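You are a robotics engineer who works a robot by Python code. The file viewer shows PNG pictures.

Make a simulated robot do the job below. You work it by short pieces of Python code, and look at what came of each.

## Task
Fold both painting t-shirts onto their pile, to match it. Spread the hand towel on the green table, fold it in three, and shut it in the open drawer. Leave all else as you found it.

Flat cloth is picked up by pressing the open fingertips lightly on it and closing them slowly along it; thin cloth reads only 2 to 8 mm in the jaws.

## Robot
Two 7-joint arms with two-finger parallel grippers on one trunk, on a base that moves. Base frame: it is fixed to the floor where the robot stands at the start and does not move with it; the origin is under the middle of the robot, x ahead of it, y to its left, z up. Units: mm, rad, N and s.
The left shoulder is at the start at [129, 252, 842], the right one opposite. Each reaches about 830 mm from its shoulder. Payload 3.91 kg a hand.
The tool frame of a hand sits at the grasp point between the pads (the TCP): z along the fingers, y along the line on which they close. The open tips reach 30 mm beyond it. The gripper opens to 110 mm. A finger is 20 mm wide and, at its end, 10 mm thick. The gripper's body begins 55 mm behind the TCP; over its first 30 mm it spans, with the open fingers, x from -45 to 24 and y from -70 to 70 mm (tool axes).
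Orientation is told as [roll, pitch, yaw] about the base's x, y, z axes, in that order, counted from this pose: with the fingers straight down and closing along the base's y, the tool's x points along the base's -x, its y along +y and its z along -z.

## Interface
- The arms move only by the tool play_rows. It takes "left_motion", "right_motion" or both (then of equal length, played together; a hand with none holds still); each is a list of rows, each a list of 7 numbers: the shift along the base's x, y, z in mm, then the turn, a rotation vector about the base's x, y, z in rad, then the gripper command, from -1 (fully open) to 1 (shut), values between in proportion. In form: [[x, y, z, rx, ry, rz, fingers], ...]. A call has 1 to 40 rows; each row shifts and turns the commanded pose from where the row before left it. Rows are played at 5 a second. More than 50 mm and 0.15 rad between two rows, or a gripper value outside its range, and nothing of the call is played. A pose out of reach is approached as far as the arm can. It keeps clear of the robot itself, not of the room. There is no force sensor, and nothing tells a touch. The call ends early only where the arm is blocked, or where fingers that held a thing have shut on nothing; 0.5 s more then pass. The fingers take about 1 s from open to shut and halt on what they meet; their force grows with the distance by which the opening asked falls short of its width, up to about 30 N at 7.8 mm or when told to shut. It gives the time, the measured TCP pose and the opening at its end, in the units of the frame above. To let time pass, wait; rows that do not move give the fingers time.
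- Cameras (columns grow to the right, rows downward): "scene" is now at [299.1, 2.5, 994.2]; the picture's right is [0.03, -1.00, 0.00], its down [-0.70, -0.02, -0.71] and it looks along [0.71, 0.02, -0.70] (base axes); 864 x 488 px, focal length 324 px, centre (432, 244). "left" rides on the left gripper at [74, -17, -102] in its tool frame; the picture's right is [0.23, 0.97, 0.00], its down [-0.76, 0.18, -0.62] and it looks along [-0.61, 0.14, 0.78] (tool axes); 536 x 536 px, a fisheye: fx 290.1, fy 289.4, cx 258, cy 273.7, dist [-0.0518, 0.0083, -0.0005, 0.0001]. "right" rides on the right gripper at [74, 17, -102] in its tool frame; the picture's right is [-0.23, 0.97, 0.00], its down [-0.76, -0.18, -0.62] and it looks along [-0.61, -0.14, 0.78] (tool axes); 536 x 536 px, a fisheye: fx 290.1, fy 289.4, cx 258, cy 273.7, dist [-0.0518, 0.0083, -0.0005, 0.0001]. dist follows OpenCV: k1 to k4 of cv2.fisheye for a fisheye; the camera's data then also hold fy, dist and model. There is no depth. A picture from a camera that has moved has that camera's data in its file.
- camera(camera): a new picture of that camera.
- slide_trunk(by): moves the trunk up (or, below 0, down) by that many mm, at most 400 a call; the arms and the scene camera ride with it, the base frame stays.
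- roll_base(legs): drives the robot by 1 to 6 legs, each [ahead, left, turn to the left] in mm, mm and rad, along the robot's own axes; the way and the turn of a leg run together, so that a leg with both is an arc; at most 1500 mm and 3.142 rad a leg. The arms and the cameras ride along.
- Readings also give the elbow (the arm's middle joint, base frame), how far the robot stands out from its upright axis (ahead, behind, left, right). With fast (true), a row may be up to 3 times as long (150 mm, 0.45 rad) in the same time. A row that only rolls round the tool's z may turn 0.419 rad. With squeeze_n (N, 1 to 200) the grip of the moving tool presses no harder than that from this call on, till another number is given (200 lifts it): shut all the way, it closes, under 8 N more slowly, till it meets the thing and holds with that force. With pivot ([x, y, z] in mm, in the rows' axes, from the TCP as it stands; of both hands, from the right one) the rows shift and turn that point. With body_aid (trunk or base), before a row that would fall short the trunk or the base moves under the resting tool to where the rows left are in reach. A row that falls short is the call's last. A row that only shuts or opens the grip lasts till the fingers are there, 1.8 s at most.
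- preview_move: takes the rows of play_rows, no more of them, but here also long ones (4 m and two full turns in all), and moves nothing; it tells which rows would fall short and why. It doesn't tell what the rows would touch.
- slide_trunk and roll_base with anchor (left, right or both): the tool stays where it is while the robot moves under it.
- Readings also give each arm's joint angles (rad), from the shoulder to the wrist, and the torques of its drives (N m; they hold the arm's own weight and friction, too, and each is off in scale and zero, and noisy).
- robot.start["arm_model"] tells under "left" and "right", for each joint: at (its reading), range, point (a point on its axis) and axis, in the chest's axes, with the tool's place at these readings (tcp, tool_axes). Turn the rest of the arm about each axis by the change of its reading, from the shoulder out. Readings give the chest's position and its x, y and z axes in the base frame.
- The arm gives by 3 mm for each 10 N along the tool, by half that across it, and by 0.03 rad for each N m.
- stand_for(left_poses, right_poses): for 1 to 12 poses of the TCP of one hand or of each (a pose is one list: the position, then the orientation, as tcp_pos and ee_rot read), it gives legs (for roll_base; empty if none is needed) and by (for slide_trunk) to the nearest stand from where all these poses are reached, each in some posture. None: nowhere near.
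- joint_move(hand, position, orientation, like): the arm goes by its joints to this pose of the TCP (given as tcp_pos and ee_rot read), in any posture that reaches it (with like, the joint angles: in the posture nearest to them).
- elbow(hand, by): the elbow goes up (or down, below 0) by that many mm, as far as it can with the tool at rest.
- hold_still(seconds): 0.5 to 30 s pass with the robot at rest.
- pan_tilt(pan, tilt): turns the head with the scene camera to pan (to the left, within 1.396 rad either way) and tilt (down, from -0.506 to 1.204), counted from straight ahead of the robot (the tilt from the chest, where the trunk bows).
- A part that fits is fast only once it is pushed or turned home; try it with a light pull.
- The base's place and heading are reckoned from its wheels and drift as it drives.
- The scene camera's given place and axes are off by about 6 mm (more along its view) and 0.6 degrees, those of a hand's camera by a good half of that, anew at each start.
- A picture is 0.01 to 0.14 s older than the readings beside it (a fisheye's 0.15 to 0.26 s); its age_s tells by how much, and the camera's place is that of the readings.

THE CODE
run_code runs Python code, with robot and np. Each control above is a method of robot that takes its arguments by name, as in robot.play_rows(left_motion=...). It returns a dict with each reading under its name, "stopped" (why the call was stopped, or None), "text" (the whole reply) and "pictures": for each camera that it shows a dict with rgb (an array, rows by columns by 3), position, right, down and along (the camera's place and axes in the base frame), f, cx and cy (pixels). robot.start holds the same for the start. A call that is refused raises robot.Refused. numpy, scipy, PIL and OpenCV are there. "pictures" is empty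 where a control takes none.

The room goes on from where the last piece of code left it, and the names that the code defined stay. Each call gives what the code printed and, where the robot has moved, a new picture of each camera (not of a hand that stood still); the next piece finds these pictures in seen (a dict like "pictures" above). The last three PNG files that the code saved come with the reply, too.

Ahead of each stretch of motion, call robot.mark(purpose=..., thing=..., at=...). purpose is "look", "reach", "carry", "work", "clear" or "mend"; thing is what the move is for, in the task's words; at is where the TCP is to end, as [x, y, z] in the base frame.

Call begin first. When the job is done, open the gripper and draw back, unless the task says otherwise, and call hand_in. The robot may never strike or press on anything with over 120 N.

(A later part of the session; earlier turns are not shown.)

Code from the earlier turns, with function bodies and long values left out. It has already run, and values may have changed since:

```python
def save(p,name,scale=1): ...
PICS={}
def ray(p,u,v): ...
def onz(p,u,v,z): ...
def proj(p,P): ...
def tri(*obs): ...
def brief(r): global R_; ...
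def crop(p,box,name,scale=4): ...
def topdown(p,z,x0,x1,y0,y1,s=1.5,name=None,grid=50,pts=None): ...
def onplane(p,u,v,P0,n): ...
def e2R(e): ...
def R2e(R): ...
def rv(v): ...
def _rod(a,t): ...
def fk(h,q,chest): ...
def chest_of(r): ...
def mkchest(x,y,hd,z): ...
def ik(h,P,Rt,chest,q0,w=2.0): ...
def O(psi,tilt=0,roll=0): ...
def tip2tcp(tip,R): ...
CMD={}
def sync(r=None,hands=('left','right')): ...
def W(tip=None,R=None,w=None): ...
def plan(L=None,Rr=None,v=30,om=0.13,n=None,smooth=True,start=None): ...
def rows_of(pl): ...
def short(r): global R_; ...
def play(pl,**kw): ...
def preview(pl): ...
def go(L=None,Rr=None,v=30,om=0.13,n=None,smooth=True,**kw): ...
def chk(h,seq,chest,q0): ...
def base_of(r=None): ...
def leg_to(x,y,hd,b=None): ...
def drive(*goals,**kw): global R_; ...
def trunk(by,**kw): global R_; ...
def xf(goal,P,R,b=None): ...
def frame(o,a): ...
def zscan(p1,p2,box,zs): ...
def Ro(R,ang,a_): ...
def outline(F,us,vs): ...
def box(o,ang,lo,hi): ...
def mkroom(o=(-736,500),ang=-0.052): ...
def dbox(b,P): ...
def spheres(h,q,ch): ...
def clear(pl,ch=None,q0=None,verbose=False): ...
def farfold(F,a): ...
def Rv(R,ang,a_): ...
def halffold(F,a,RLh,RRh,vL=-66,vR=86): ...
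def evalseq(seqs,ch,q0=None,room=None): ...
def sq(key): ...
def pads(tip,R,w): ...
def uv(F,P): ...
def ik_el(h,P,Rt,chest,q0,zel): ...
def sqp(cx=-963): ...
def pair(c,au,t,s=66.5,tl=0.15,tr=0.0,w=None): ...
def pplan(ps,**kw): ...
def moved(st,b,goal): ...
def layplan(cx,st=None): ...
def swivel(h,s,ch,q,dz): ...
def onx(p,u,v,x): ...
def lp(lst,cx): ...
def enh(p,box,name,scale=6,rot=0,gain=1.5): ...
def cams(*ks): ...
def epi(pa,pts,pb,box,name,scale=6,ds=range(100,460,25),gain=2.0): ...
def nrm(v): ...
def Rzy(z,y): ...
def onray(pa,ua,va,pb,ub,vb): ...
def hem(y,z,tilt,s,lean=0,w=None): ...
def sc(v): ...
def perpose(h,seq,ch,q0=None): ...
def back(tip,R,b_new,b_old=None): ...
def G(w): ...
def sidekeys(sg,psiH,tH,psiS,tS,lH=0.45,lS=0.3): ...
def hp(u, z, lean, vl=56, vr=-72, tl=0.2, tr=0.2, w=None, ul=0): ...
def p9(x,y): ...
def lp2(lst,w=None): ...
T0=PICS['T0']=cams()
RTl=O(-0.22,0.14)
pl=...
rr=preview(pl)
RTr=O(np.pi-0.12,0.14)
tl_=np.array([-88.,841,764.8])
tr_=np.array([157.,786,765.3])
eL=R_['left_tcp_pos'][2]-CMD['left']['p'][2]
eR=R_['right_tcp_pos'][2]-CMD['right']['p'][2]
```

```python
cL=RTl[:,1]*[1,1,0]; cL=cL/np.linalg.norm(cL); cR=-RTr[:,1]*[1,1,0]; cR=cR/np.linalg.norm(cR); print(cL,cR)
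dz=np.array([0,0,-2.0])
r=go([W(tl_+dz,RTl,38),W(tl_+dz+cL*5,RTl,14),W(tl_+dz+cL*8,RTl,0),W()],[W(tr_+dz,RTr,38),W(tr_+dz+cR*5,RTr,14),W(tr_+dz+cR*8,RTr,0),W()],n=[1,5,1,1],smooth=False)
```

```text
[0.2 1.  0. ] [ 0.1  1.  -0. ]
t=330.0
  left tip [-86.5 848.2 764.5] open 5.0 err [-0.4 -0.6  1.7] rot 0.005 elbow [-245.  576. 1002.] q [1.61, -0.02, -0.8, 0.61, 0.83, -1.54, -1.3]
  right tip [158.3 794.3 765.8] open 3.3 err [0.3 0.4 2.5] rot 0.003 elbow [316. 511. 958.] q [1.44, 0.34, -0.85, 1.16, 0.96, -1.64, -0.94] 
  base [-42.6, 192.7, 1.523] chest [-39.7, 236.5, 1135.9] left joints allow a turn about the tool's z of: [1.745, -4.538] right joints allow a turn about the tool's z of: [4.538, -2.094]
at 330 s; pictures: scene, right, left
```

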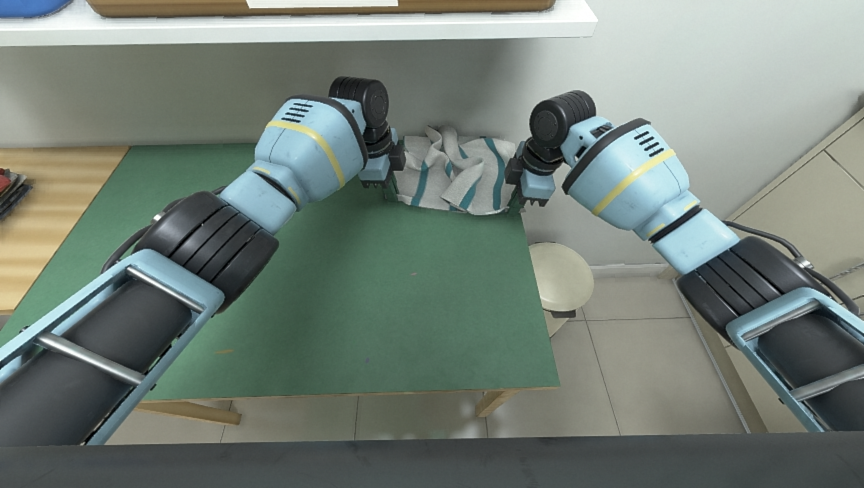

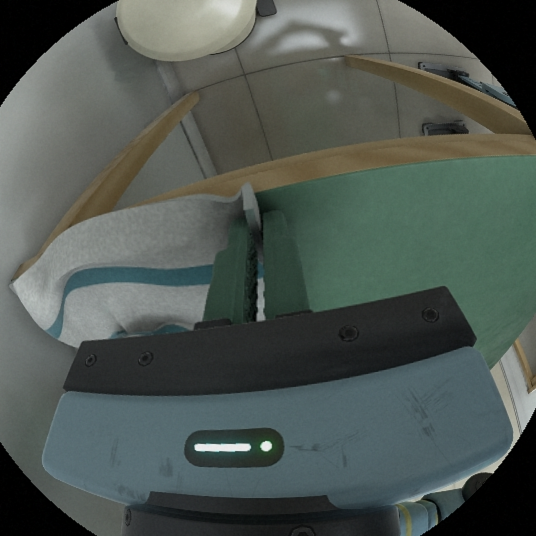

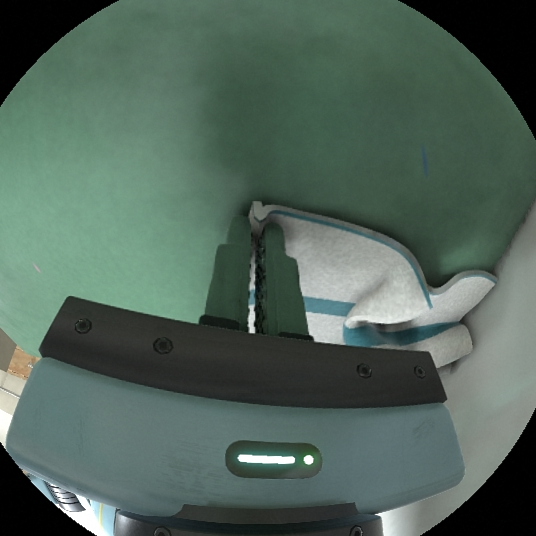

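```python
def tw(cx,y,z,s,lean,a=-0.04,tilt=0.14,w=None):
    U=np.array([np.cos(a),np.sin(a),0]); c=np.array([cx,y,z],float)
    return W(c-s*U,Ro(O(a,tilt),lean,a),w),W(c+s*U,Ro(O(np.pi+a,tilt),lean,a),w)
ps=[tw(10,795,795,140,0.2,a=-0.17),tw(-50,752,865,172,0.5,a=-0.1),tw(-90,735,940,186,0.72,a=-0.05),tw(-100,732,1000,190,0.85)]
pl=pplan(ps,v=[18,24,24,22],om=0.11); qe=clear(pl); rr=preview(pl)
if 'every row' in rr['text']:
    robot.mark(purpose='work',thing='hand towel: spread it on the green table',at=[90,515,815])
    play(pl)
    T2=PICS['T2']=cams()
```

```text
left ik err 0.0 end q [1.09, 0.86, -0.33, 2.32, 0.77, -1.57, -0.82] elbow [-529.  433.  960.] {'shelf': (35, 'wrist', 5)}
right ik err 0.0 end q [1.46, 0.49, -0.86, 2.24, 0.52, -1.77, -0.51] elbow [364. 497. 974.] {'shelf': (47, 'body', 16)}
arm-arm (198, 'body', 'body', 0)
preview(18 rows): every row is in reach
t=334.1
  left tip [-290.3  739.8  998.9] open 5.0 err [-0.6  0.2 -1.1] rot 0.005 elbow [-535.  431.  966.] q [1.1, 0.89, -0.35, 2.32, 0.79, -1.55, -0.8]
  right tip [ 90.1 724.5 998.1] open 2.6 err [ 0.1  0.2 -1.8] rot 0.008 elbow [363. 498. 973.] q [1.46, 0.49, -0.87, 2.24, 0.51, -1.78, -0.5] 
  base [-42.6, 192.7, 1.523] chest [-39.3, 237.8, 1135.8] left joints allow a turn about the tool's z of: [2.443, -4.538] right joints allow a turn about the tool's z of: [2.793, -3.665]
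at 334 s; pictures: scene, right, left
```

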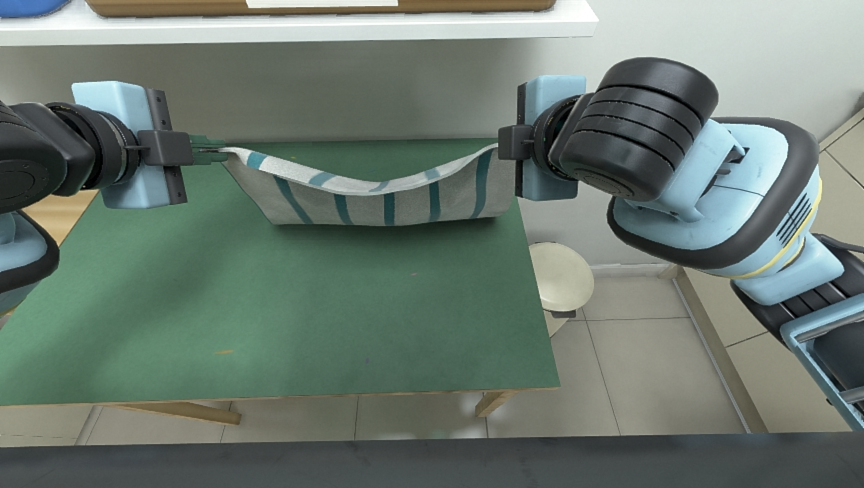

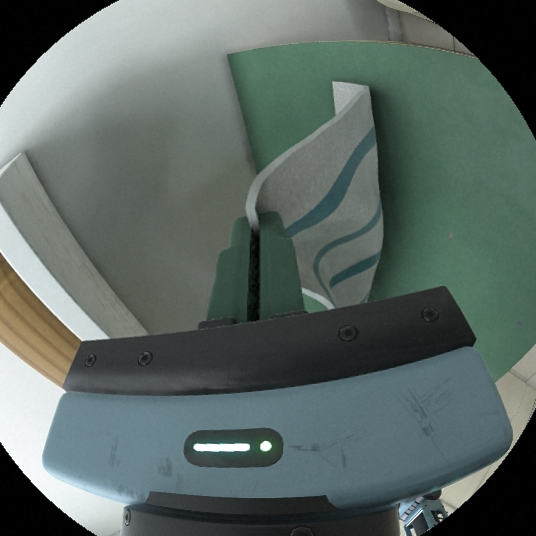

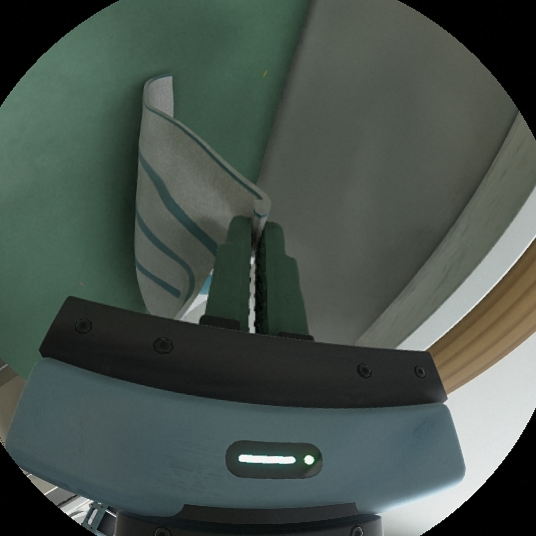

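```python
print(onz(T2['left'],172,75,768),onz(T2['right'],333,82,768))
enh(T2['right'],(210,150,330,330),'a.png',5,gain=1.5)
enh(T2['left'],(190,150,330,330),'b.png',5,gain=1.8)
enh(T2['scene'],(180,120,540,240),'c.png',3,gain=1.2)
```

```text
[-325.7  826.   768. ] [125.  825.7 768. ]
at 334 s; pictures: a.png, b.png, c.png
```

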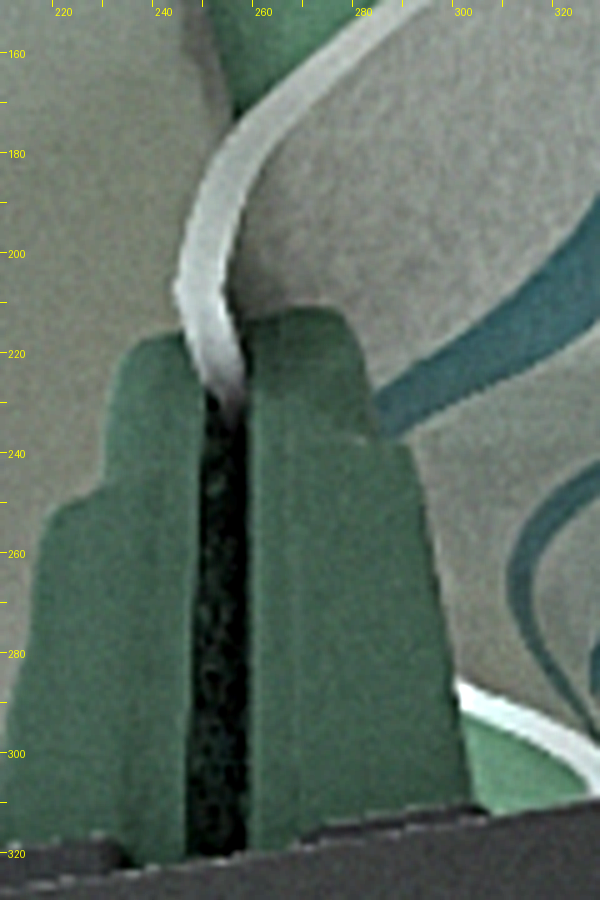

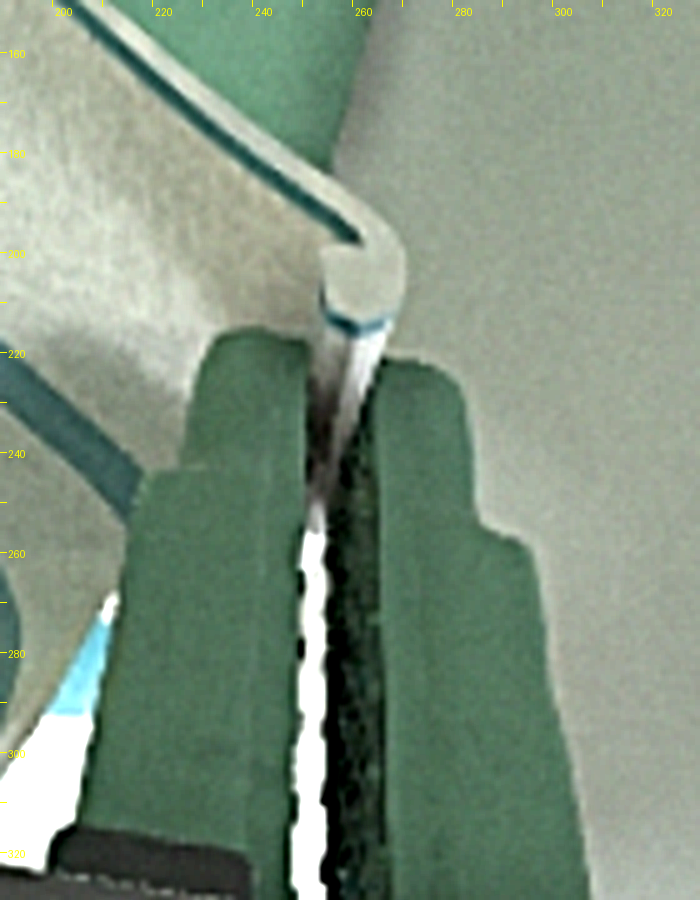

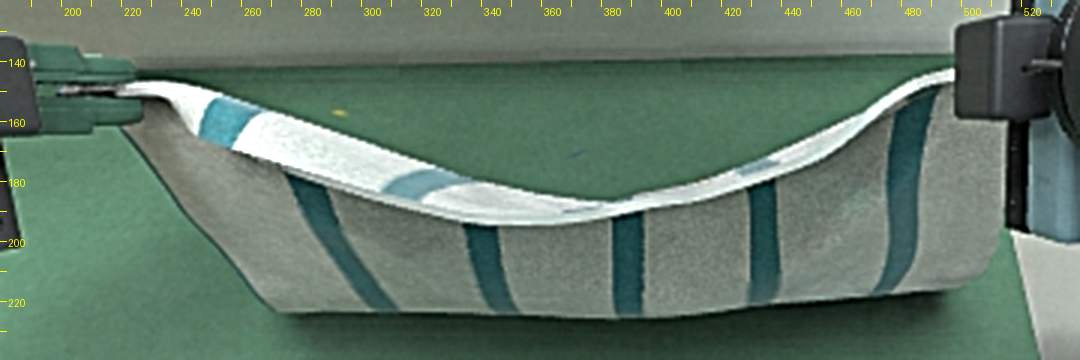

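```python
ps=[tw(-100,690,966,196,0.76,a=-0.03),tw(-102,622,892,200,0.58,a=-0.03),tw(-104,568,828,201,0.44,a=-0.03),tw(-105,536,790,201,0.36,a=-0.03)]
pl=pplan(ps,v=[20,26,26,18],om=0.11); qe=clear(pl); rr=preview(pl)
if 'every row' in rr['text']:
    play(pl)
    T3=PICS['T3']=cams()
    topdown(T3['scene'],768,-400,200,430,900,1.7,'a.png',grid=25)
```

```text
left ik err 24.4 end q [0.26, 0.96, -0.14, 2.49, 0.78, -1.49, -0.78] elbow [-560.  270.  930.] {'shelf': (65, 'body', 0)}
right ik err 0.0 end q [0.97, 0.65, -1.05, 2.49, 0.49, -1.78, -0.3] elbow [403. 375. 886.] {'shelf': (59, 'body', 0)}
arm-arm (329, 'body', 'body', 0)
preview(14 rows): left hand would fall short: row 7, 8, 9, 10, 12, 14 (row 7: joint 4 at its end (1 is at the shoulder); short by 20.0 mm and 0.035 rad; the last pose is in reach with the trunk moved by 50.0 mm; with body_aid the robot looks for a place from which the rows are in reach)
at 335 s; pictures: scene
```

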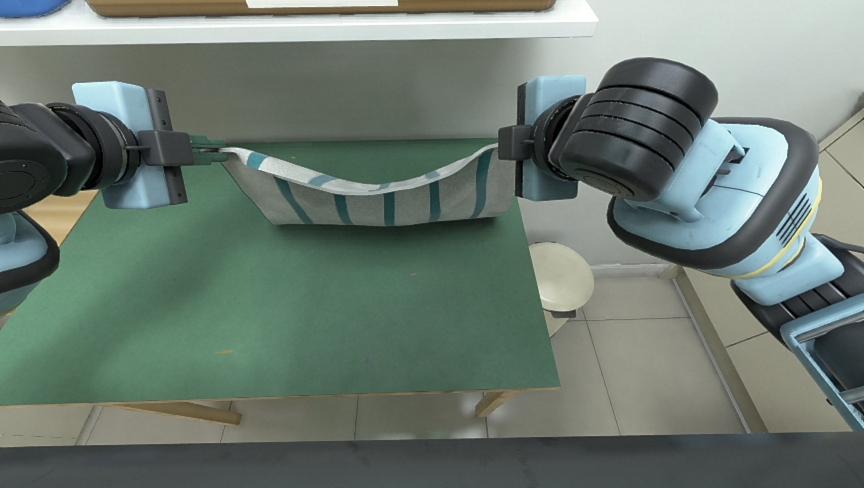

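```python
ps=[tw(-100,690,966,196,0.68,a=-0.03),tw(-102,622,892,200,0.42,a=-0.03),tw(-104,568,828,201,0.26,a=-0.03),tw(-105,536,790,201,0.18,a=-0.03)]
pl=pplan(ps,v=[20,26,26,18],om=0.11); qe=clear(pl); rr=preview(pl)
if 'every row' in rr['text']:
    play(pl)
    T3=PICS['T3']=cams()
    topdown(T3['scene'],768,-400,200,430,900,1.7,'a.png',grid=25)
```

```text
left ik err 0.0 end q [0.49, 1.08, -0.34, 2.47, 0.95, -1.54, -0.64] elbow [-577.  314.  962.] {'shelf': (62, 'body', 0)}
right ik err 0.0 end q [0.99, 0.61, -0.95, 2.39, 0.73, -1.85, -0.32] elbow [391. 388. 884.] {'shelf': (56, 'body', 0)}
arm-arm (329, 'body', 'body', 0)
preview(14 rows): every row is in reach
t=338.7
  left tip [-305.6  541.9  788.1] open 4.6 err [ 0.2 -0.  -1.9] rot 0.005 elbow [-577.  313.  961.] q [0.48, 1.08, -0.34, 2.46, 0.95, -1.54, -0.64]
  right tip [ 95.7 530.7 788.1] open 2.6 err [-0.2  0.7 -1.9] rot 0.002 elbow [414. 415. 923.] q [1.17, 0.69, -1.14, 2.39, 0.81, -1.72, -0.19] 
  base [-42.6, 192.7, 1.523] chest [-39.3, 237.9, 1135.9] left joints allow a turn about the tool's z of: [2.443, -4.014] right joints allow a turn about the tool's z of: [3.491, -3.665]
at 339 s; pictures: scene, right, left, a.png
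```

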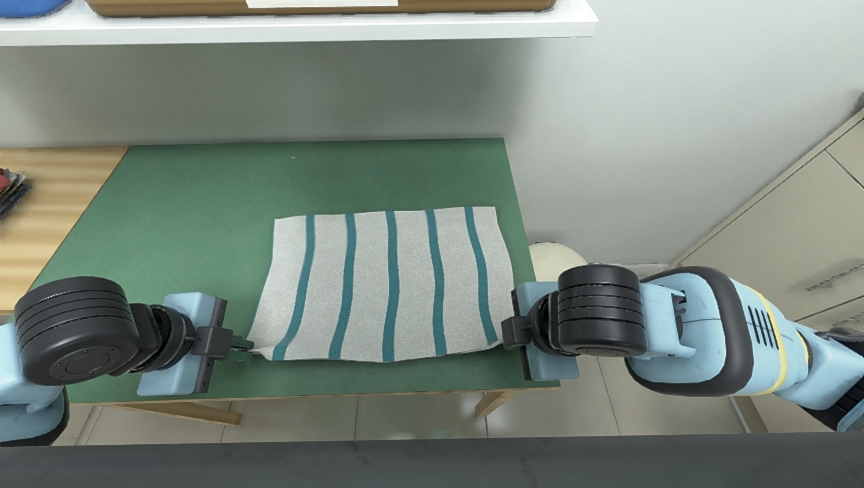

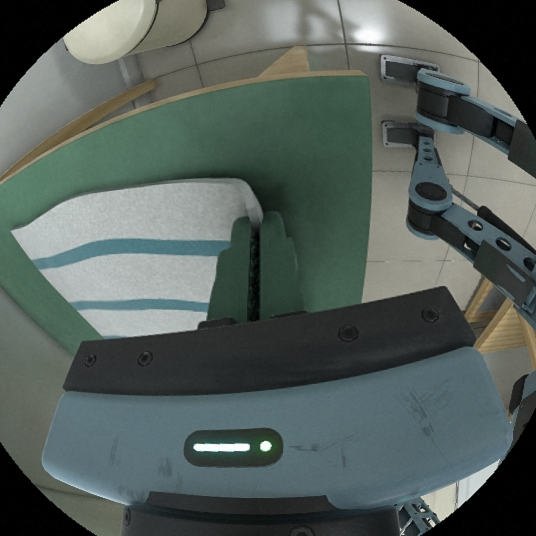

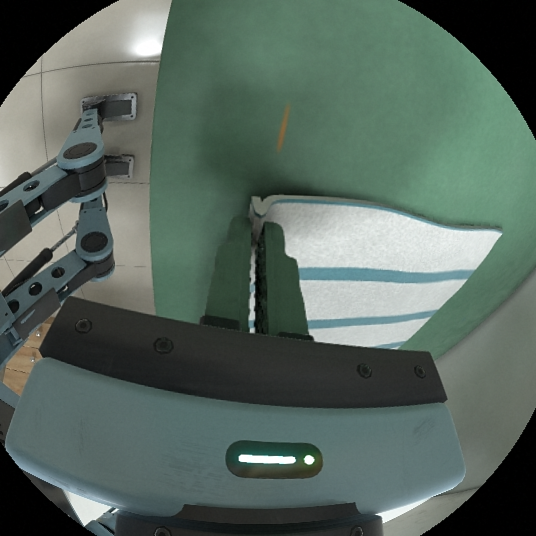

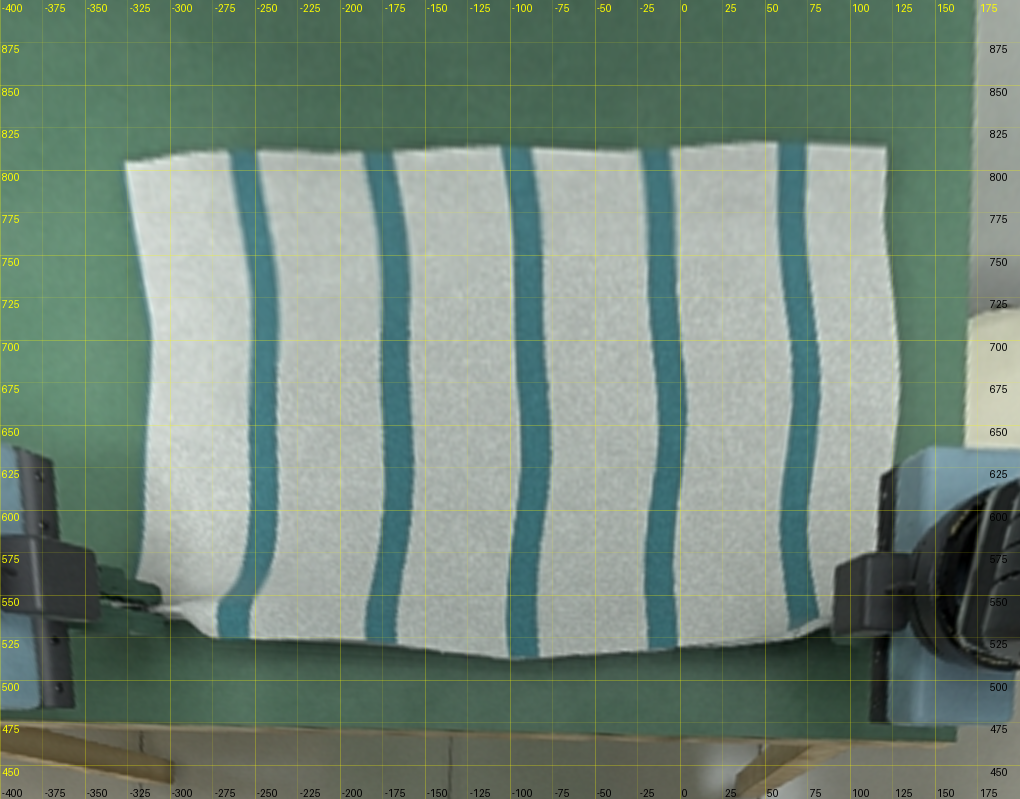

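```python
ps=[tw(-105,534,786,201,0.18,a=-0.03,w=22),tw(-105,497,777,201,0.06,a=-0.03,w=22),tw(-105,500,815,201,0.0,a=-0.03,w=38)]
pl=pplan(ps,v=[30,16,22],n=[2,None,None],smooth=False); qe=clear(pl); rr=preview(pl)
if 'every row' in rr['text']:
    robot.mark(purpose='clear',thing='hand towel: let go, spread',at=[100,494,845])
    play(pl)
    T3=PICS['T3']=cams()
    topdown(T3['scene'],768,-400,200,430,900,1.7,'a.png',grid=25)
at_=np.pi/2
def fkeys(sg,lF,lN,tF=0.25,psiF=-0.2):
    # sg=-1: right third to the left ; sg=+1: left third to the right
    xs=[112,-22,-127,-165] if sg<0 else [-308,-170,-62,-25]
    RF=O(at_+psiF,tF);RN=O(at_-0.1,0.0)
    far=[(np.array([x,788,z]),Ro(O(at_+psiF,tF+dt),sg*l,at_)) for x,z,l,dt in zip(xs,(764,865,790,780),(0,lF*.6,lF,lF*.7),(0,0.25,0,0))]
    near=[(np.array([x,542,z]),Ro(RN,sg*l,at_)) for x,z,l in zip(xs,(764,880,790,780),(0,lN*.6,lN,lN*.2))]
    return far,near
q0={'left':[1.7,0.2,-1.06,0.97,0.94,-1.45,0.6],'right':[1.6,0.42,-1.37,2.0,1.16,-1.73,1.2]}
for sg,Bs in ((-1,[(-180,165,1.15),(-170,170,1.15),(-190,170,1.1),(-165,175,1.2)]),(1,[(-295,170,1.15),(-310,170,1.15),(-290,175,1.2)])):
  for B in Bs:
    for cz in (1136,1085):
        far,near=fkeys(sg,0.4 if sg<0 else 0.25,0.15 if sg<0 else 0.4)
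        ch=mkchest(*B,cz); e=evalseq({'left':far,'right':near},ch,q0=q0)
        print(sg,B,cz,e[:4],'Lq4',[round(float(q[3]),2) for q in e[4]['left']],'Rq2',[round(float(q[1]),2) for q in e[4]['right']])
```

```text
left ik err 2.0 end q [0.57, 1.09, -0.31, 2.49, 1.19, -1.71, -0.57] elbow [-578.  327.  967.] {}
right ik err 0.0 end q [1.2, 0.67, -1.07, 2.42, 1.07, -1.83, -0.11] elbow [409. 426. 927.] {}
arm-arm (346, 'body', 'body', 0)
preview(7 rows): every row is in reach
t=340.6
  left tip [-306.9  505.4  813. ] open 38.0 err [-1.  -0.6 -2. ] rot 0.002 elbow [-579.  325.  968.] q [0.56, 1.09, -0.31, 2.5, 1.19, -1.71, -0.57]
  right tip [ 95.9 493.8 812.9] open 38.0 err [-0.2 -0.3 -2.1] rot 0.007 elbow [414. 432. 940.] q [1.26, 0.69, -1.13, 2.42, 1.08, -1.78, -0.08] 
  base [-42.7, 192.7, 1.523] chest [-39.5, 237.7, 1136.1] left joints allow a turn about the tool's z of: [2.443, -3.665] right joints allow a turn about the tool's z of: [3.142, -3.142]
-1 (-180, 165, 1.15) 1136 (np.float64(194.6), np.float64(0.02), -32, 4) Lq4 [0.19, 0.05, 0.05, 0.05] Rq2 [0.53, 0.16, -0.15, -0.18]
-1 (-180, 165, 1.15) 1085 (np.float64(0.0), np.float64(0.05), 46, 48) Lq4 [0.58, 1.76, 1.83, 1.85] Rq2 [0.54, 0.14, -0.16, -0.19]
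-1 (-170, 170, 1.15) 1136 (np.float64(0.0), np.float64(0.11), 46, 46) Lq4 [0.32, 1.73, 1.75, 1.77] Rq2 [0.52, 0.13, -0.17, -0.21]
-1 (-170, 170, 1.15) 1085 (np.float64(0.0), np.float64(0.05), 46, 48) Lq4 [0.72, 1.81, 1.87, 1.89] Rq2 [0.53, 0.11, -0.18, -0.22]
-1 (-190, 170, 1.1) 1136 (np.float64(1.1), np.float64(0.08), 46, 43) Lq4 [0.19, 1.73, 1.77, 1.8] Rq2 [0.49, 0.13, -0.17, -0.2]
-1 (-190, 170, 1.1) 1085 (np.float64(0.0), np.float64(0.06), 46, 48) Lq4 [0.69, 1.81, 1.89, 1.91] Rq2 [0.5, 0.11, -0.18, -0.21]
-1 (-165, 175, 1.2) 1136 (np.float64(4.3), np.float64(0.02), 46, 41) Lq4 [0.21, 1.7, 1.73, 1.75] Rq2 [0.58, 0.18, -0.13, -0.16]
-1 (-165, 175, 1.2) 1085 (np.float64(0.0), np.float64(0.04), 46, 48) Lq4 [0.65, 1.78, 1.84, 1.86] Rq2 [0.6, 0.16, -0.14, -0.17]
1 (-295, 170, 1.15) 1136 (np.float64(14.9), np.float64(0.02), 43, 31) Lq4 [1.7, 1.58, 0.39, 0.19] Rq2 [-0.24, 0.22, 0.54, 0.51]
1 (-295, 170, 1.15) 1085 (np.float64(0.0), np.float64(0.12), 43, 42) Lq4 [1.82, 1.66, 0.72, 0.45] Rq2 [-0.25, 0.18, 0.53, 0.5]
1 (-310, 170, 1.15) 1136 (np.float64(26.9), np.float64(0.02), 43, 32) Lq4 [1.68, 1.53, 0.19, 0.2] Rq2 [-0.19, 0.26, 0.57, 0.54]
1 (-310, 170, 1.15) 1085 (np.float64(6.6), np.float64(0.02), 43, 36) Lq4 [1.79, 1.61, 0.56, 0.23] Rq2 [-0.21, 0.22, 0.56, 0.53]
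1 (-290, 175, 1.2) 1136 (np.float64(20.9), np.float64(0.02), 43, 34) Lq4 [1.68, 1.55, 0.23, 0.25] Rq2 [-0.19, 0.27, 0.61, 0.57]
1 (-290, 175, 1.2) 1085 (np.float64(1.4), np.float64(0.02), 43, 38) Lq4 [1.79, 1.63, 0.65, 0.3] Rq2 [-0.21, 0.22, 0.6, 0.57]
at 341 s; pictures: scene, right, left, a.png
```

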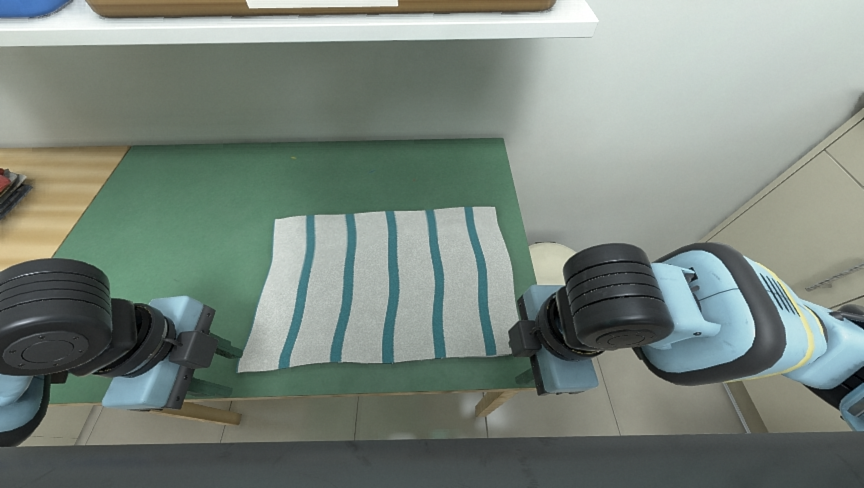

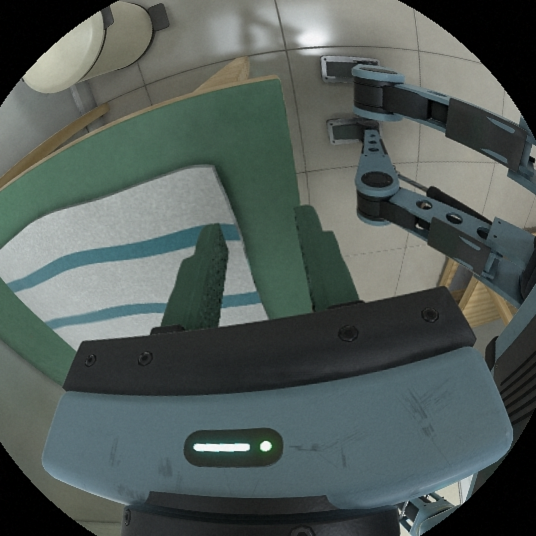

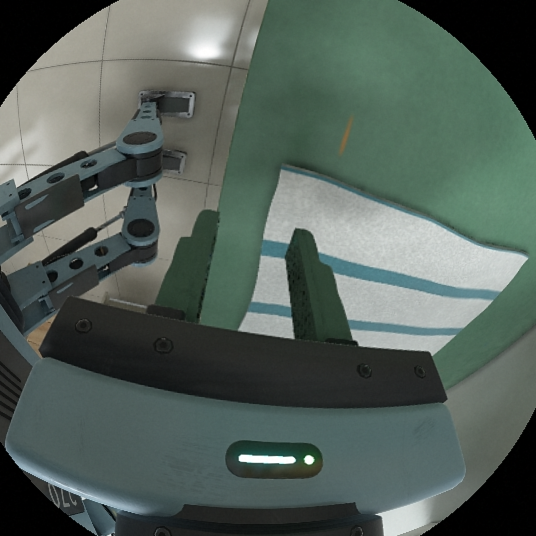

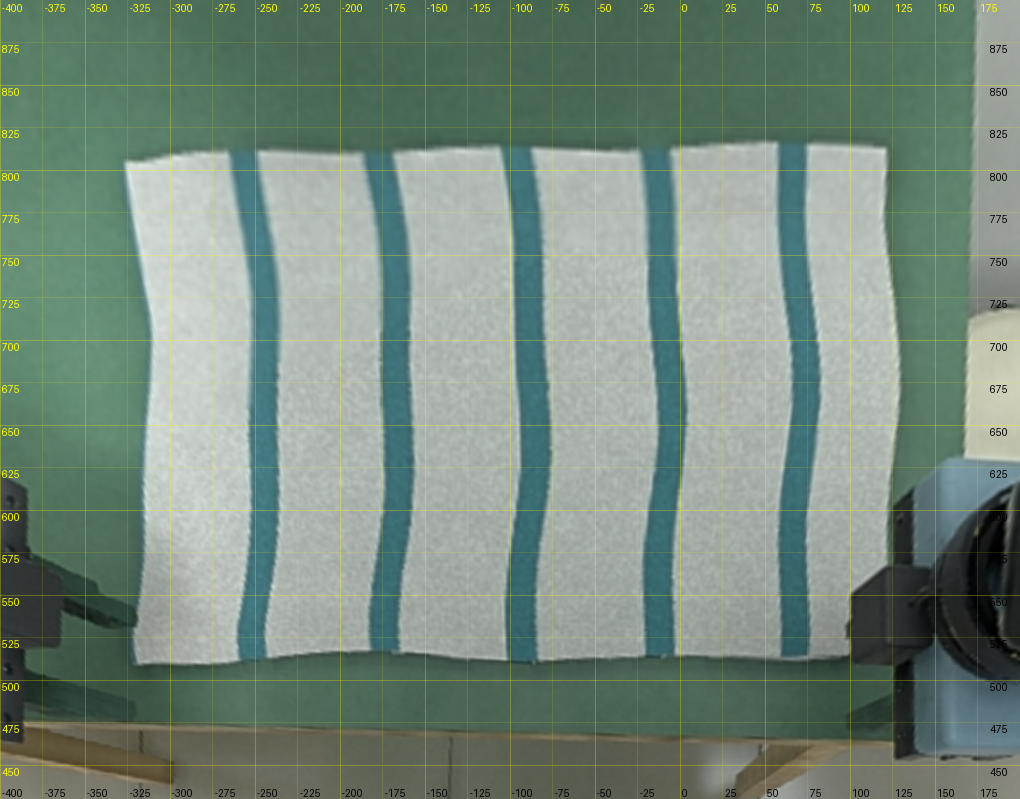

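```python
B3=(-172,168,1.15)
RF=O(at_-0.2,0.25); RN=O(at_-0.05,0.0)
tL,RLb=back((-55,728,850),O(at_-0.2,0.3),B3); tR,RRb=back((106,540,850),RN,B3); print(tL,tR)
pl=plan([W((-235,620,842),O(0.85,0.22),38),W(tL,RLb,38)],[W((92,565,838),O(2.45,0.08),38),W(tR,RRb,38)],v=40,om=0.14)
qe=clear(pl); rr=preview(pl)
st={h:dict(p=pl[h][-1][0],R=pl[h][-1][1],w=0) for h in pl}
for f_ in (0.5,1):
    bb=base_of()*(1-f_)+np.array(B3)*f_; s2=moved(st,base_of(),bb)
    clear({h:[(s2[h]['p'],s2[h]['R'],0)] for h in s2},mkchest(*bb,1136),qe)
```

```text
[-137.8  756.8  850. ] [ 80.6 640.4 850. ]
left ik err 0.0 end q [1.29, 0.26, -0.74, 1.74, 0.51, -1.98, 1.02] elbow [-342.  524.  917.] {'shelf': (34, 'wrist', 13)}
right ik err 0.0 end q [1.44, 0.4, -1.0, 1.89, 1.09, -1.99, 0.85] elbow [334. 504. 958.] {'shelf': (68, 'wrist', 13)}
arm-arm (75, 'cam', 'body', 13)
preview(14 rows): every row is in reach
left ik err 0.0 end q [1.24, 0.26, -0.75, 1.73, 0.52, -1.97, 1.03] elbow [-342.  562.  919.] {'shelf': (37, 'wrist', 0)}
right ik err 0.0 end q [1.39, 0.42, -1.02, 1.9, 1.1, -1.97, 0.86] elbow [323. 418. 962.] {}
arm-arm (75, 'cam', 'body', 0)
left ik err 0.0 end q [1.24, 0.26, -0.75, 1.73, 0.52, -1.97, 1.03] elbow [-331.  586.  919.] {'shelf': (56, 'wrist', 0)}
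right ik err 0.0 end q [1.39, 0.42, -1.02, 1.9, 1.1, -1.97, 0.86] elbow [295. 322. 962.] {}
arm-arm (75, 'cam', 'body', 0)
at 341 s; pictures: scene
```

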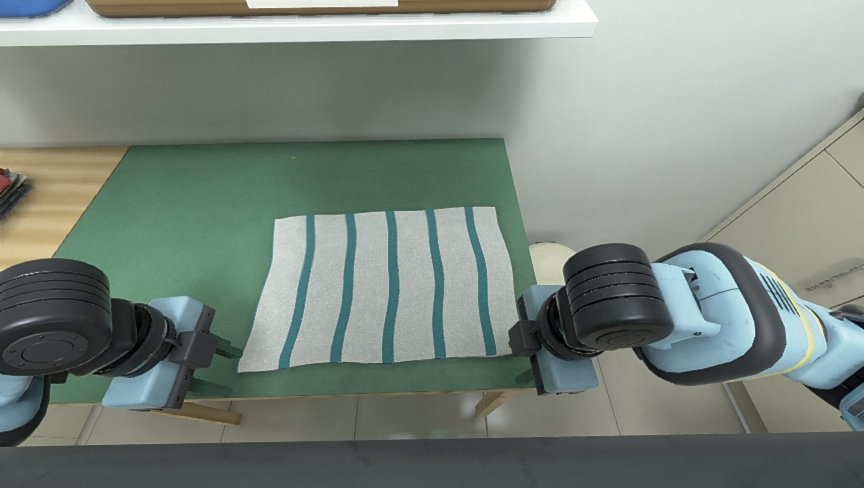

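```python
robot.mark(purpose='reach',thing='hand towel: corners of its right edge',at=[110,535,795])
play(pl)
drive(B3)
trunk(-42)
T4=PICS['T4']=cams()
topdown(T4['scene'],768,-400,200,430,900,1.5,'a.png',grid=25)
topdown(T4['right'],768,20,200,460,640,4,'b.png',grid=20)
topdown(T4['left'],768,-100,200,650,860,3,'c.png',grid=20)
```

```text
t=343.9
  left tip [-138.2  756.6  848.2] open 38.0 err [-0.2 -0.1 -1.8] rot 0.006 elbow [-379.  545.  961.] q [1.45, 0.39, -0.98, 1.74, 0.74, -1.85, 1.21]
  right tip [ 80.  641.7 847.8] open 38.0 err [-0.7  1.4 -2.2] rot 0.007 elbow [ 357.  521. 1013.] q [1.65, 0.48, -1.26, 1.88, 1.26, -1.78, 0.94] 
  base [-42.6, 192.7, 1.523] chest [-39.3, 237.8, 1136.1] left joints allow a turn about the tool's z of: [4.538, -1.92] right joints allow a turn about the tool's z of: [2.094, -4.014]
t=345.9
  left tip [-62.6 728.8 848.7] open 38.0 err [0. 0. 0.] rot 0.000 elbow [-363.  617.  961.] q [1.45, 0.39, -0.98, 1.74, 0.74, -1.85, 1.2]
  right tip [101.2 542.8 848. ] open 38.0 err [0. 0. 0.] rot 0.000 elbow [ 318.  332. 1013.] q [1.65, 0.48, -1.26, 1.88, 1.26, -1.78, 0.94] 
  base [-173.3, 163.7, 1.158] chest [-154.2, 208.6, 1136.1]
t=347.0
  left tip [-62.7 728.5 807.3] open 38.0 err [0. 0. 0.] rot 0.000 elbow [-330.  583.  866.] q [1.31, 0.24, -0.7, 1.77, 0.47, -2.02, 1.0]
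  right tip [101.6 543.4 806.1] open 38.0 err [0. 0. 0.] rot 0.000 elbow [291. 329. 911.] q [1.48, 0.4, -0.99, 1.91, 1.09, -2.0, 0.86] 
  base [-173.6, 163.7, 1.158] chest [-151.2, 215.8, 1094.5]
at 347 s; pictures: scene, right, left, a.png, b.png, c.png
```

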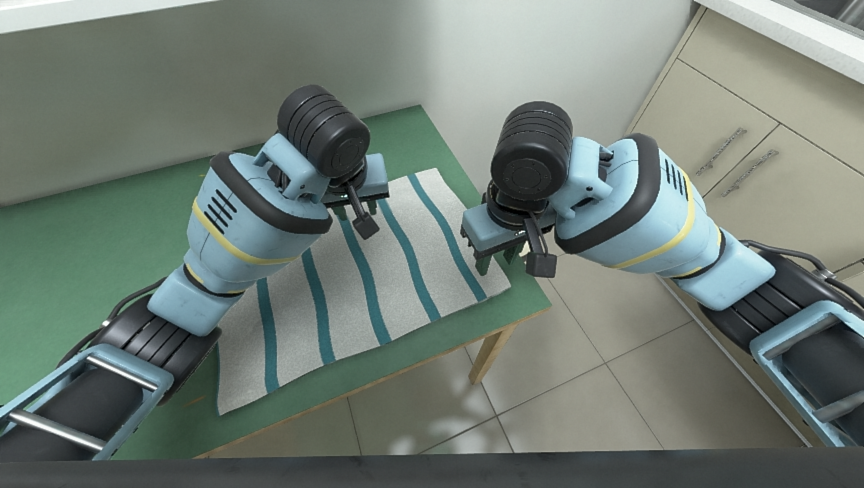

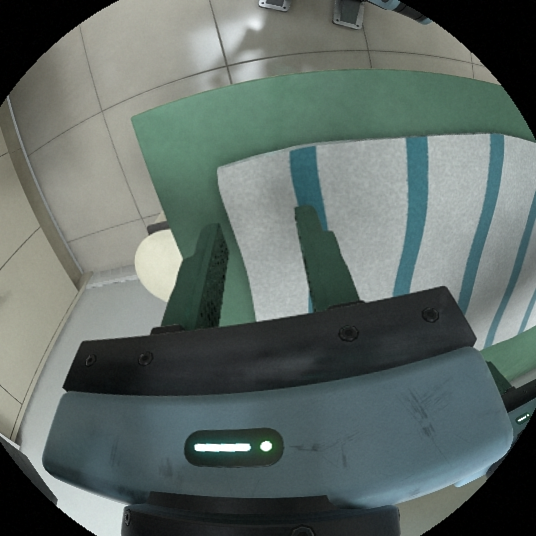

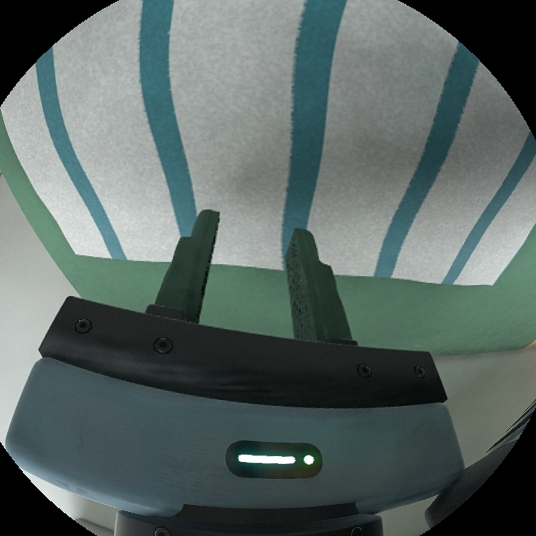

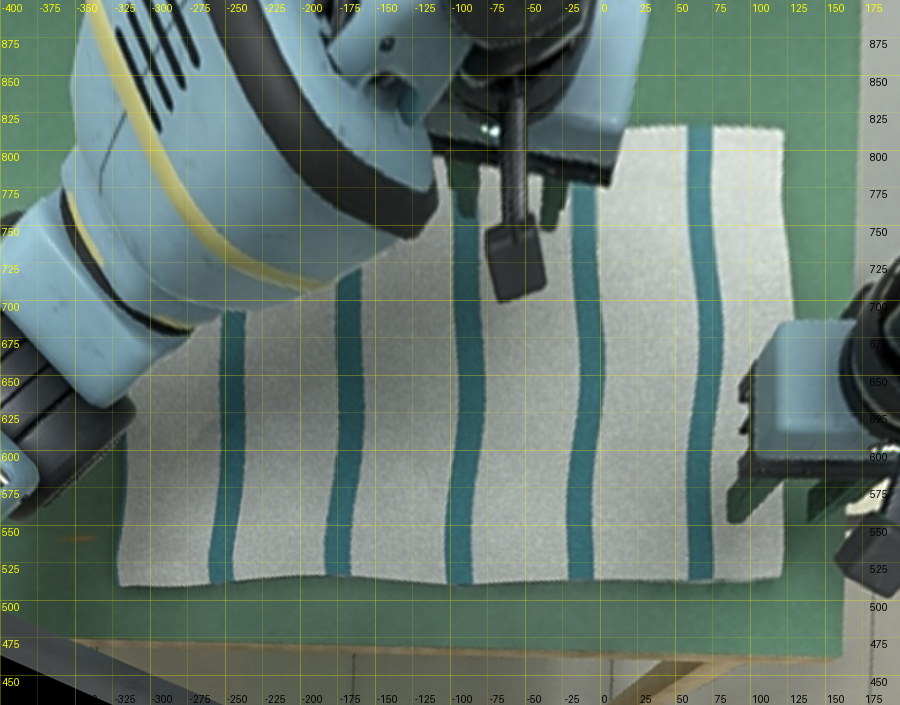

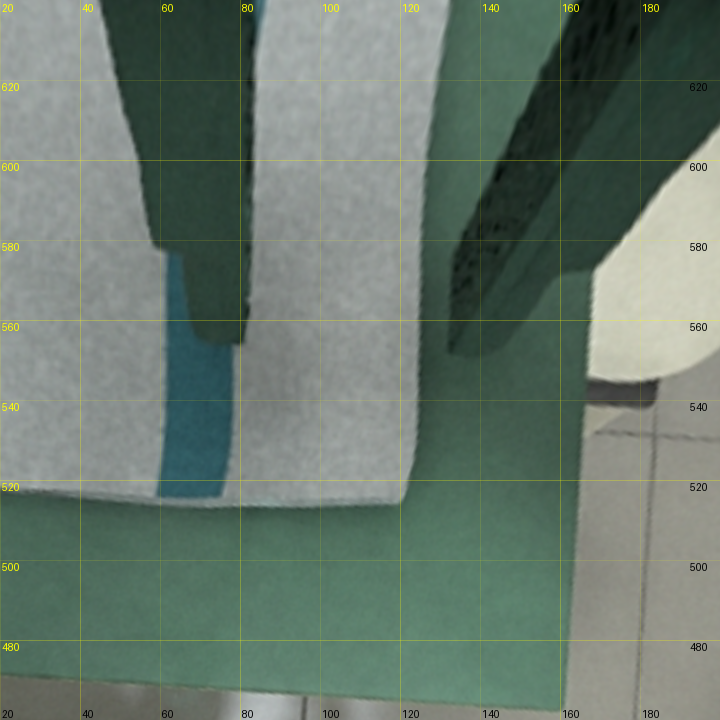

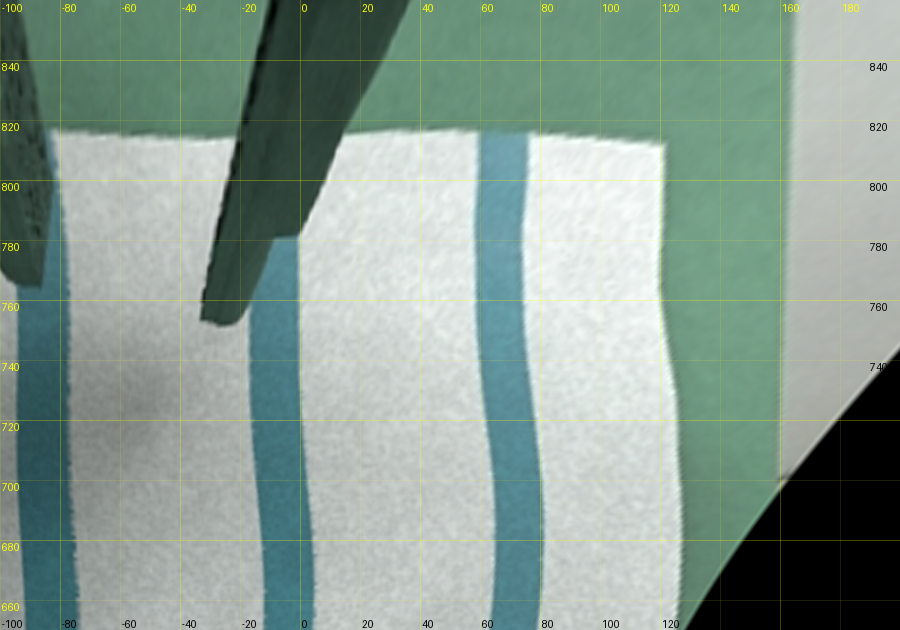

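```python
RF=O(at_-0.15,0.2); RN=O(at_-0.03,0.0)
tF=np.array([109.,787,764.0]); tN=np.array([111.,540,762.8])
pl=plan([W((40,768,800),O(at_-0.17,0.25),38),W(tF+[-4,0,20],RF,38),W(tF,RF,38)],[W((106,541,797),RN,38),W(tN+[0,0,18],RN,38),W(tN,RN,38)],v=[36,24,8])
qe=clear(pl); rr=preview(pl)
if 'every row' in rr['text']:
    robot.mark(purpose='reach',thing='hand towel: corners of its right edge',at=list(tN+[0,0,30]))
    play(pl)
```

```text
left ik err 0.0 end q [1.76, -0.3, -0.74, 0.44, 0.45, -1.46, 0.85] elbow [-146.  561.  997.] {'shelf': (49, 'wrist', 4), 'table': (52, 'elbow', 0)}
right ik err 0.0 end q [1.43, 0.45, -1.05, 1.89, 1.02, -1.9, 0.8] elbow [298. 309. 900.] {}
arm-arm (43, 'cam', 'body', 2)
preview(10 rows): every row is in reach
t=349.4
  left tip [109.5 786.7 765.2] open 38.0 err [ 0.4 -0.5  1.2] rot 0.006 elbow [-147.  562.  994.] q [1.75, -0.29, -0.74, 0.46, 0.43, -1.47, 0.85]
  right tip [110.3 539.9 766. ] open 38.0 err [-0.6 -0.2  3.2] rot 0.004 elbow [323. 319. 945.] q [1.6, 0.52, -1.26, 1.89, 1.16, -1.74, 0.88] 
  base [-173.5, 163.7, 1.158] chest [-151.3, 215.5, 1095.1] left joints allow a turn about the tool's z of: [3.84, -1.222] right joints allow a turn about the tool's z of: [2.269, -4.014]
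at 349 s; pictures: scene, right, left
```

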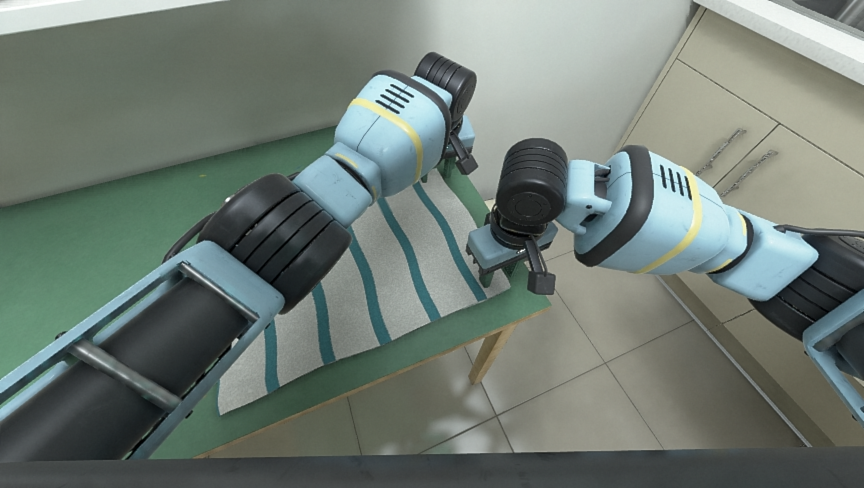

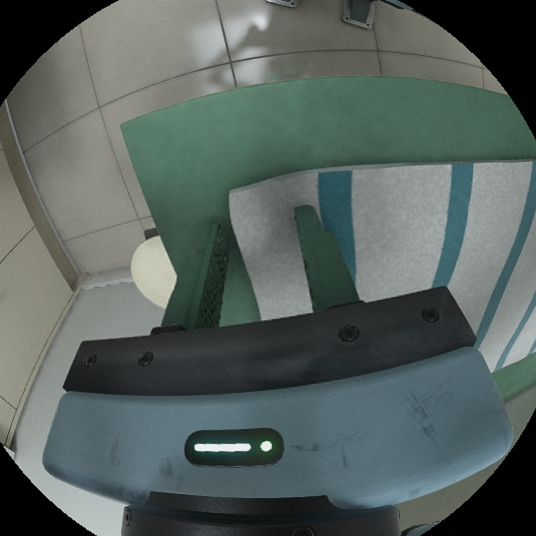

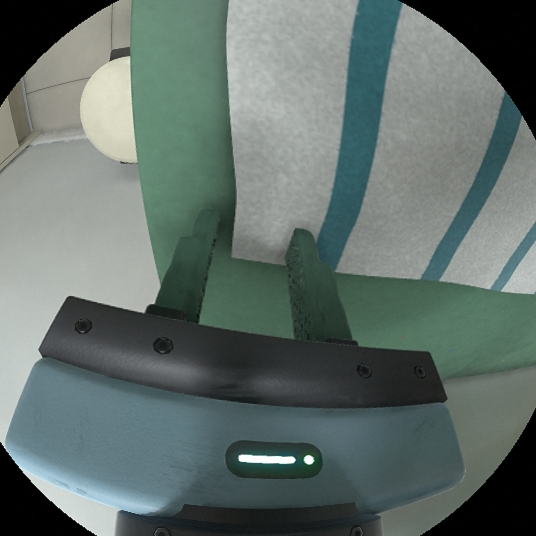

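```python
cF=RF[:,1]*[1,1,0]; cF=cF/np.linalg.norm(cF); cN=RN[:,1].copy(); print(cF,cN)
tF2=tF+cF*13+[0,0,-0.5]; tN2=tN+cN*13+[0,0,0.5]
robot.mark(purpose='reach',thing='hand towel: pinch corners of its right edge',at=list(tN2+[0,0,30]))
r=go([W(tF+cF*9+[0,0,-0.5],RF,14),W(tF2,RF,0),W()],[W(tN+cN*9+[0,0,0.5],RN,14),W(tN2,RN,0),W()],n=[5,1,1],smooth=False)
```

```text
[-1.   0.1  0. ] [-1.  0.  0.]
t=351.2
  left tip [ 96.9 788.5 764.6] open 5.3 err [ 0.7 -0.5  1.1] rot 0.004 elbow [-163.  569.  977.] q [1.7, -0.24, -0.74, 0.6, 0.43, -1.53, 0.86]
  right tip [ 98.2 540.8 766.2] open 5.9 err [-0.   0.3  2.9] rot 0.010 elbow [316. 327. 943.] q [1.6, 0.48, -1.27, 1.9, 1.15, -1.75, 0.91] 
  base [-173.5, 163.7, 1.158] chest [-151.0, 215.6, 1095.0] left joints allow a turn about the tool's z of: [4.014, -2.094] right joints allow a turn about the tool's z of: [2.269, -4.014]
at 351 s; pictures: scene, right, left
```

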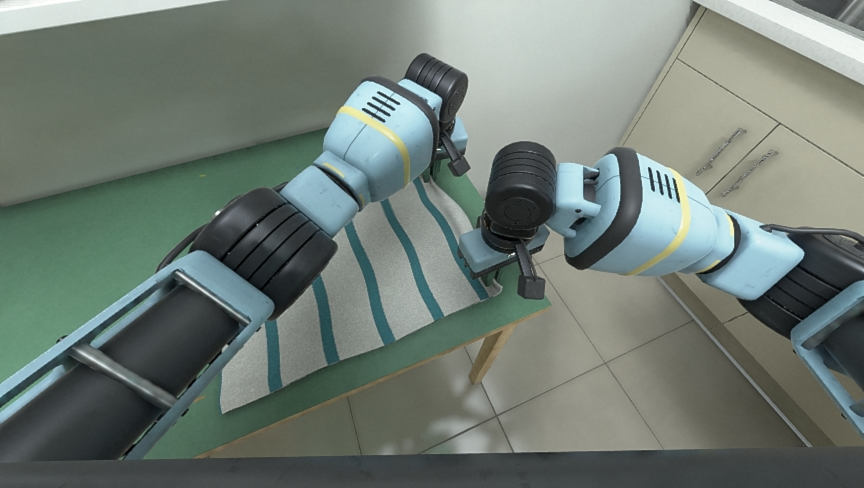

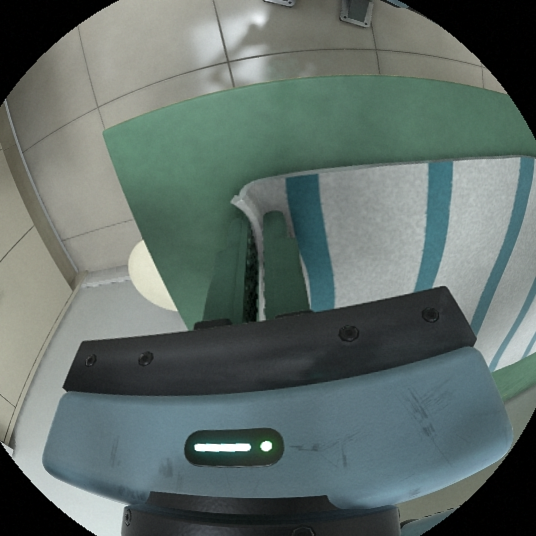

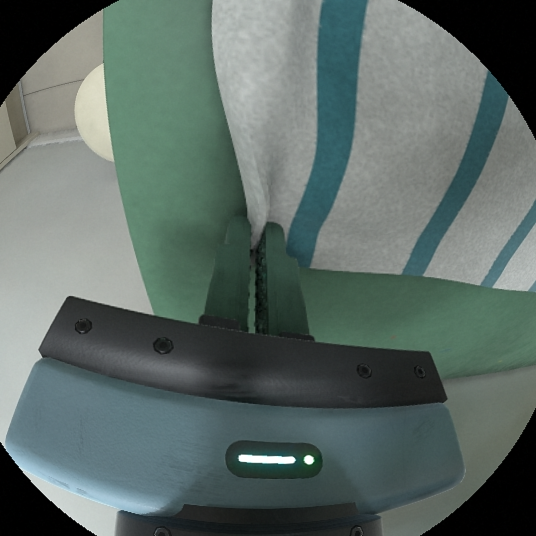

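```python
def fF(x,z,l,t,w=None,y=788.5): return W((x,y,z),Ro(O(at_-0.15,t),l,at_),w)
def fN(x,z,l,w=None,y=541): return W((x,y,z),Ro(RN,l,at_),w)
L1=[fF(62,812,-0.1,0.3),fF(-15,868,-0.25,0.42),fF(-75,838,-0.35,0.36),fF(-120,792,-0.42,0.25)]
R1=[fN(62,812,-0.04),fN(-15,870,-0.1),fN(-75,838,-0.14),fN(-120,792,-0.16)]
pl=plan(L1,R1,v=24); qe=clear(pl); rr=preview(pl)
if 'every row' in rr['text']:
    robot.mark(purpose='work',thing='hand towel: fold right third in',at=[-125,541,822])
    play(pl)
    T5=PICS['T5']=cams()
    topdown(T5['scene'],770,-400,200,430,900,1.5,'a.png',grid=25)
    topdown(T5['right'],772,-350,50,460,700,2.2,'b.png',grid=25)
    topdown(T5['left'],772,-350,50,620,860,2.2,'c.png',grid=25)
```

```text
left ik err 0.0 end q [1.09, 0.43, -0.35, 1.81, 0.72, -1.63, 0.84] elbow [-418.  554.  837.] {'shelf': (22, 'wrist', 6), 'table': (11, 'elbow', 13)}
right ik err 0.0 end q [1.73, -0.16, -1.48, 1.63, 1.16, -1.89, 1.34] elbow [133. 439. 969.] {}
arm-arm (44, 'fore', 'body', 7)
preview(14 rows): every row is in reach
t=354.5
  left tip [-120.1  788.9  791.2] open 5.0 err [-0.1  0.2 -0.9] rot 0.004 elbow [-422.  556.  839.] q [1.09, 0.45, -0.36, 1.81, 0.73, -1.61, 0.85]
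  right tip [-120.5  541.   791.8] open 5.6 err [-0.6 -0.1 -0.2] rot 0.004 elbow [ 140.  455. 1027.] q [1.94, -0.16, -1.65, 1.63, 1.37, -1.69, 1.41] 
  base [-173.6, 163.7, 1.158] chest [-150.8, 215.9, 1094.8] left joints allow a turn about the tool's z of: [4.189, -2.618] right joints allow a turn about the tool's z of: [1.571, -4.363]
at 355 s; pictures: scene, right, left, a.png, b.png, c.png
```

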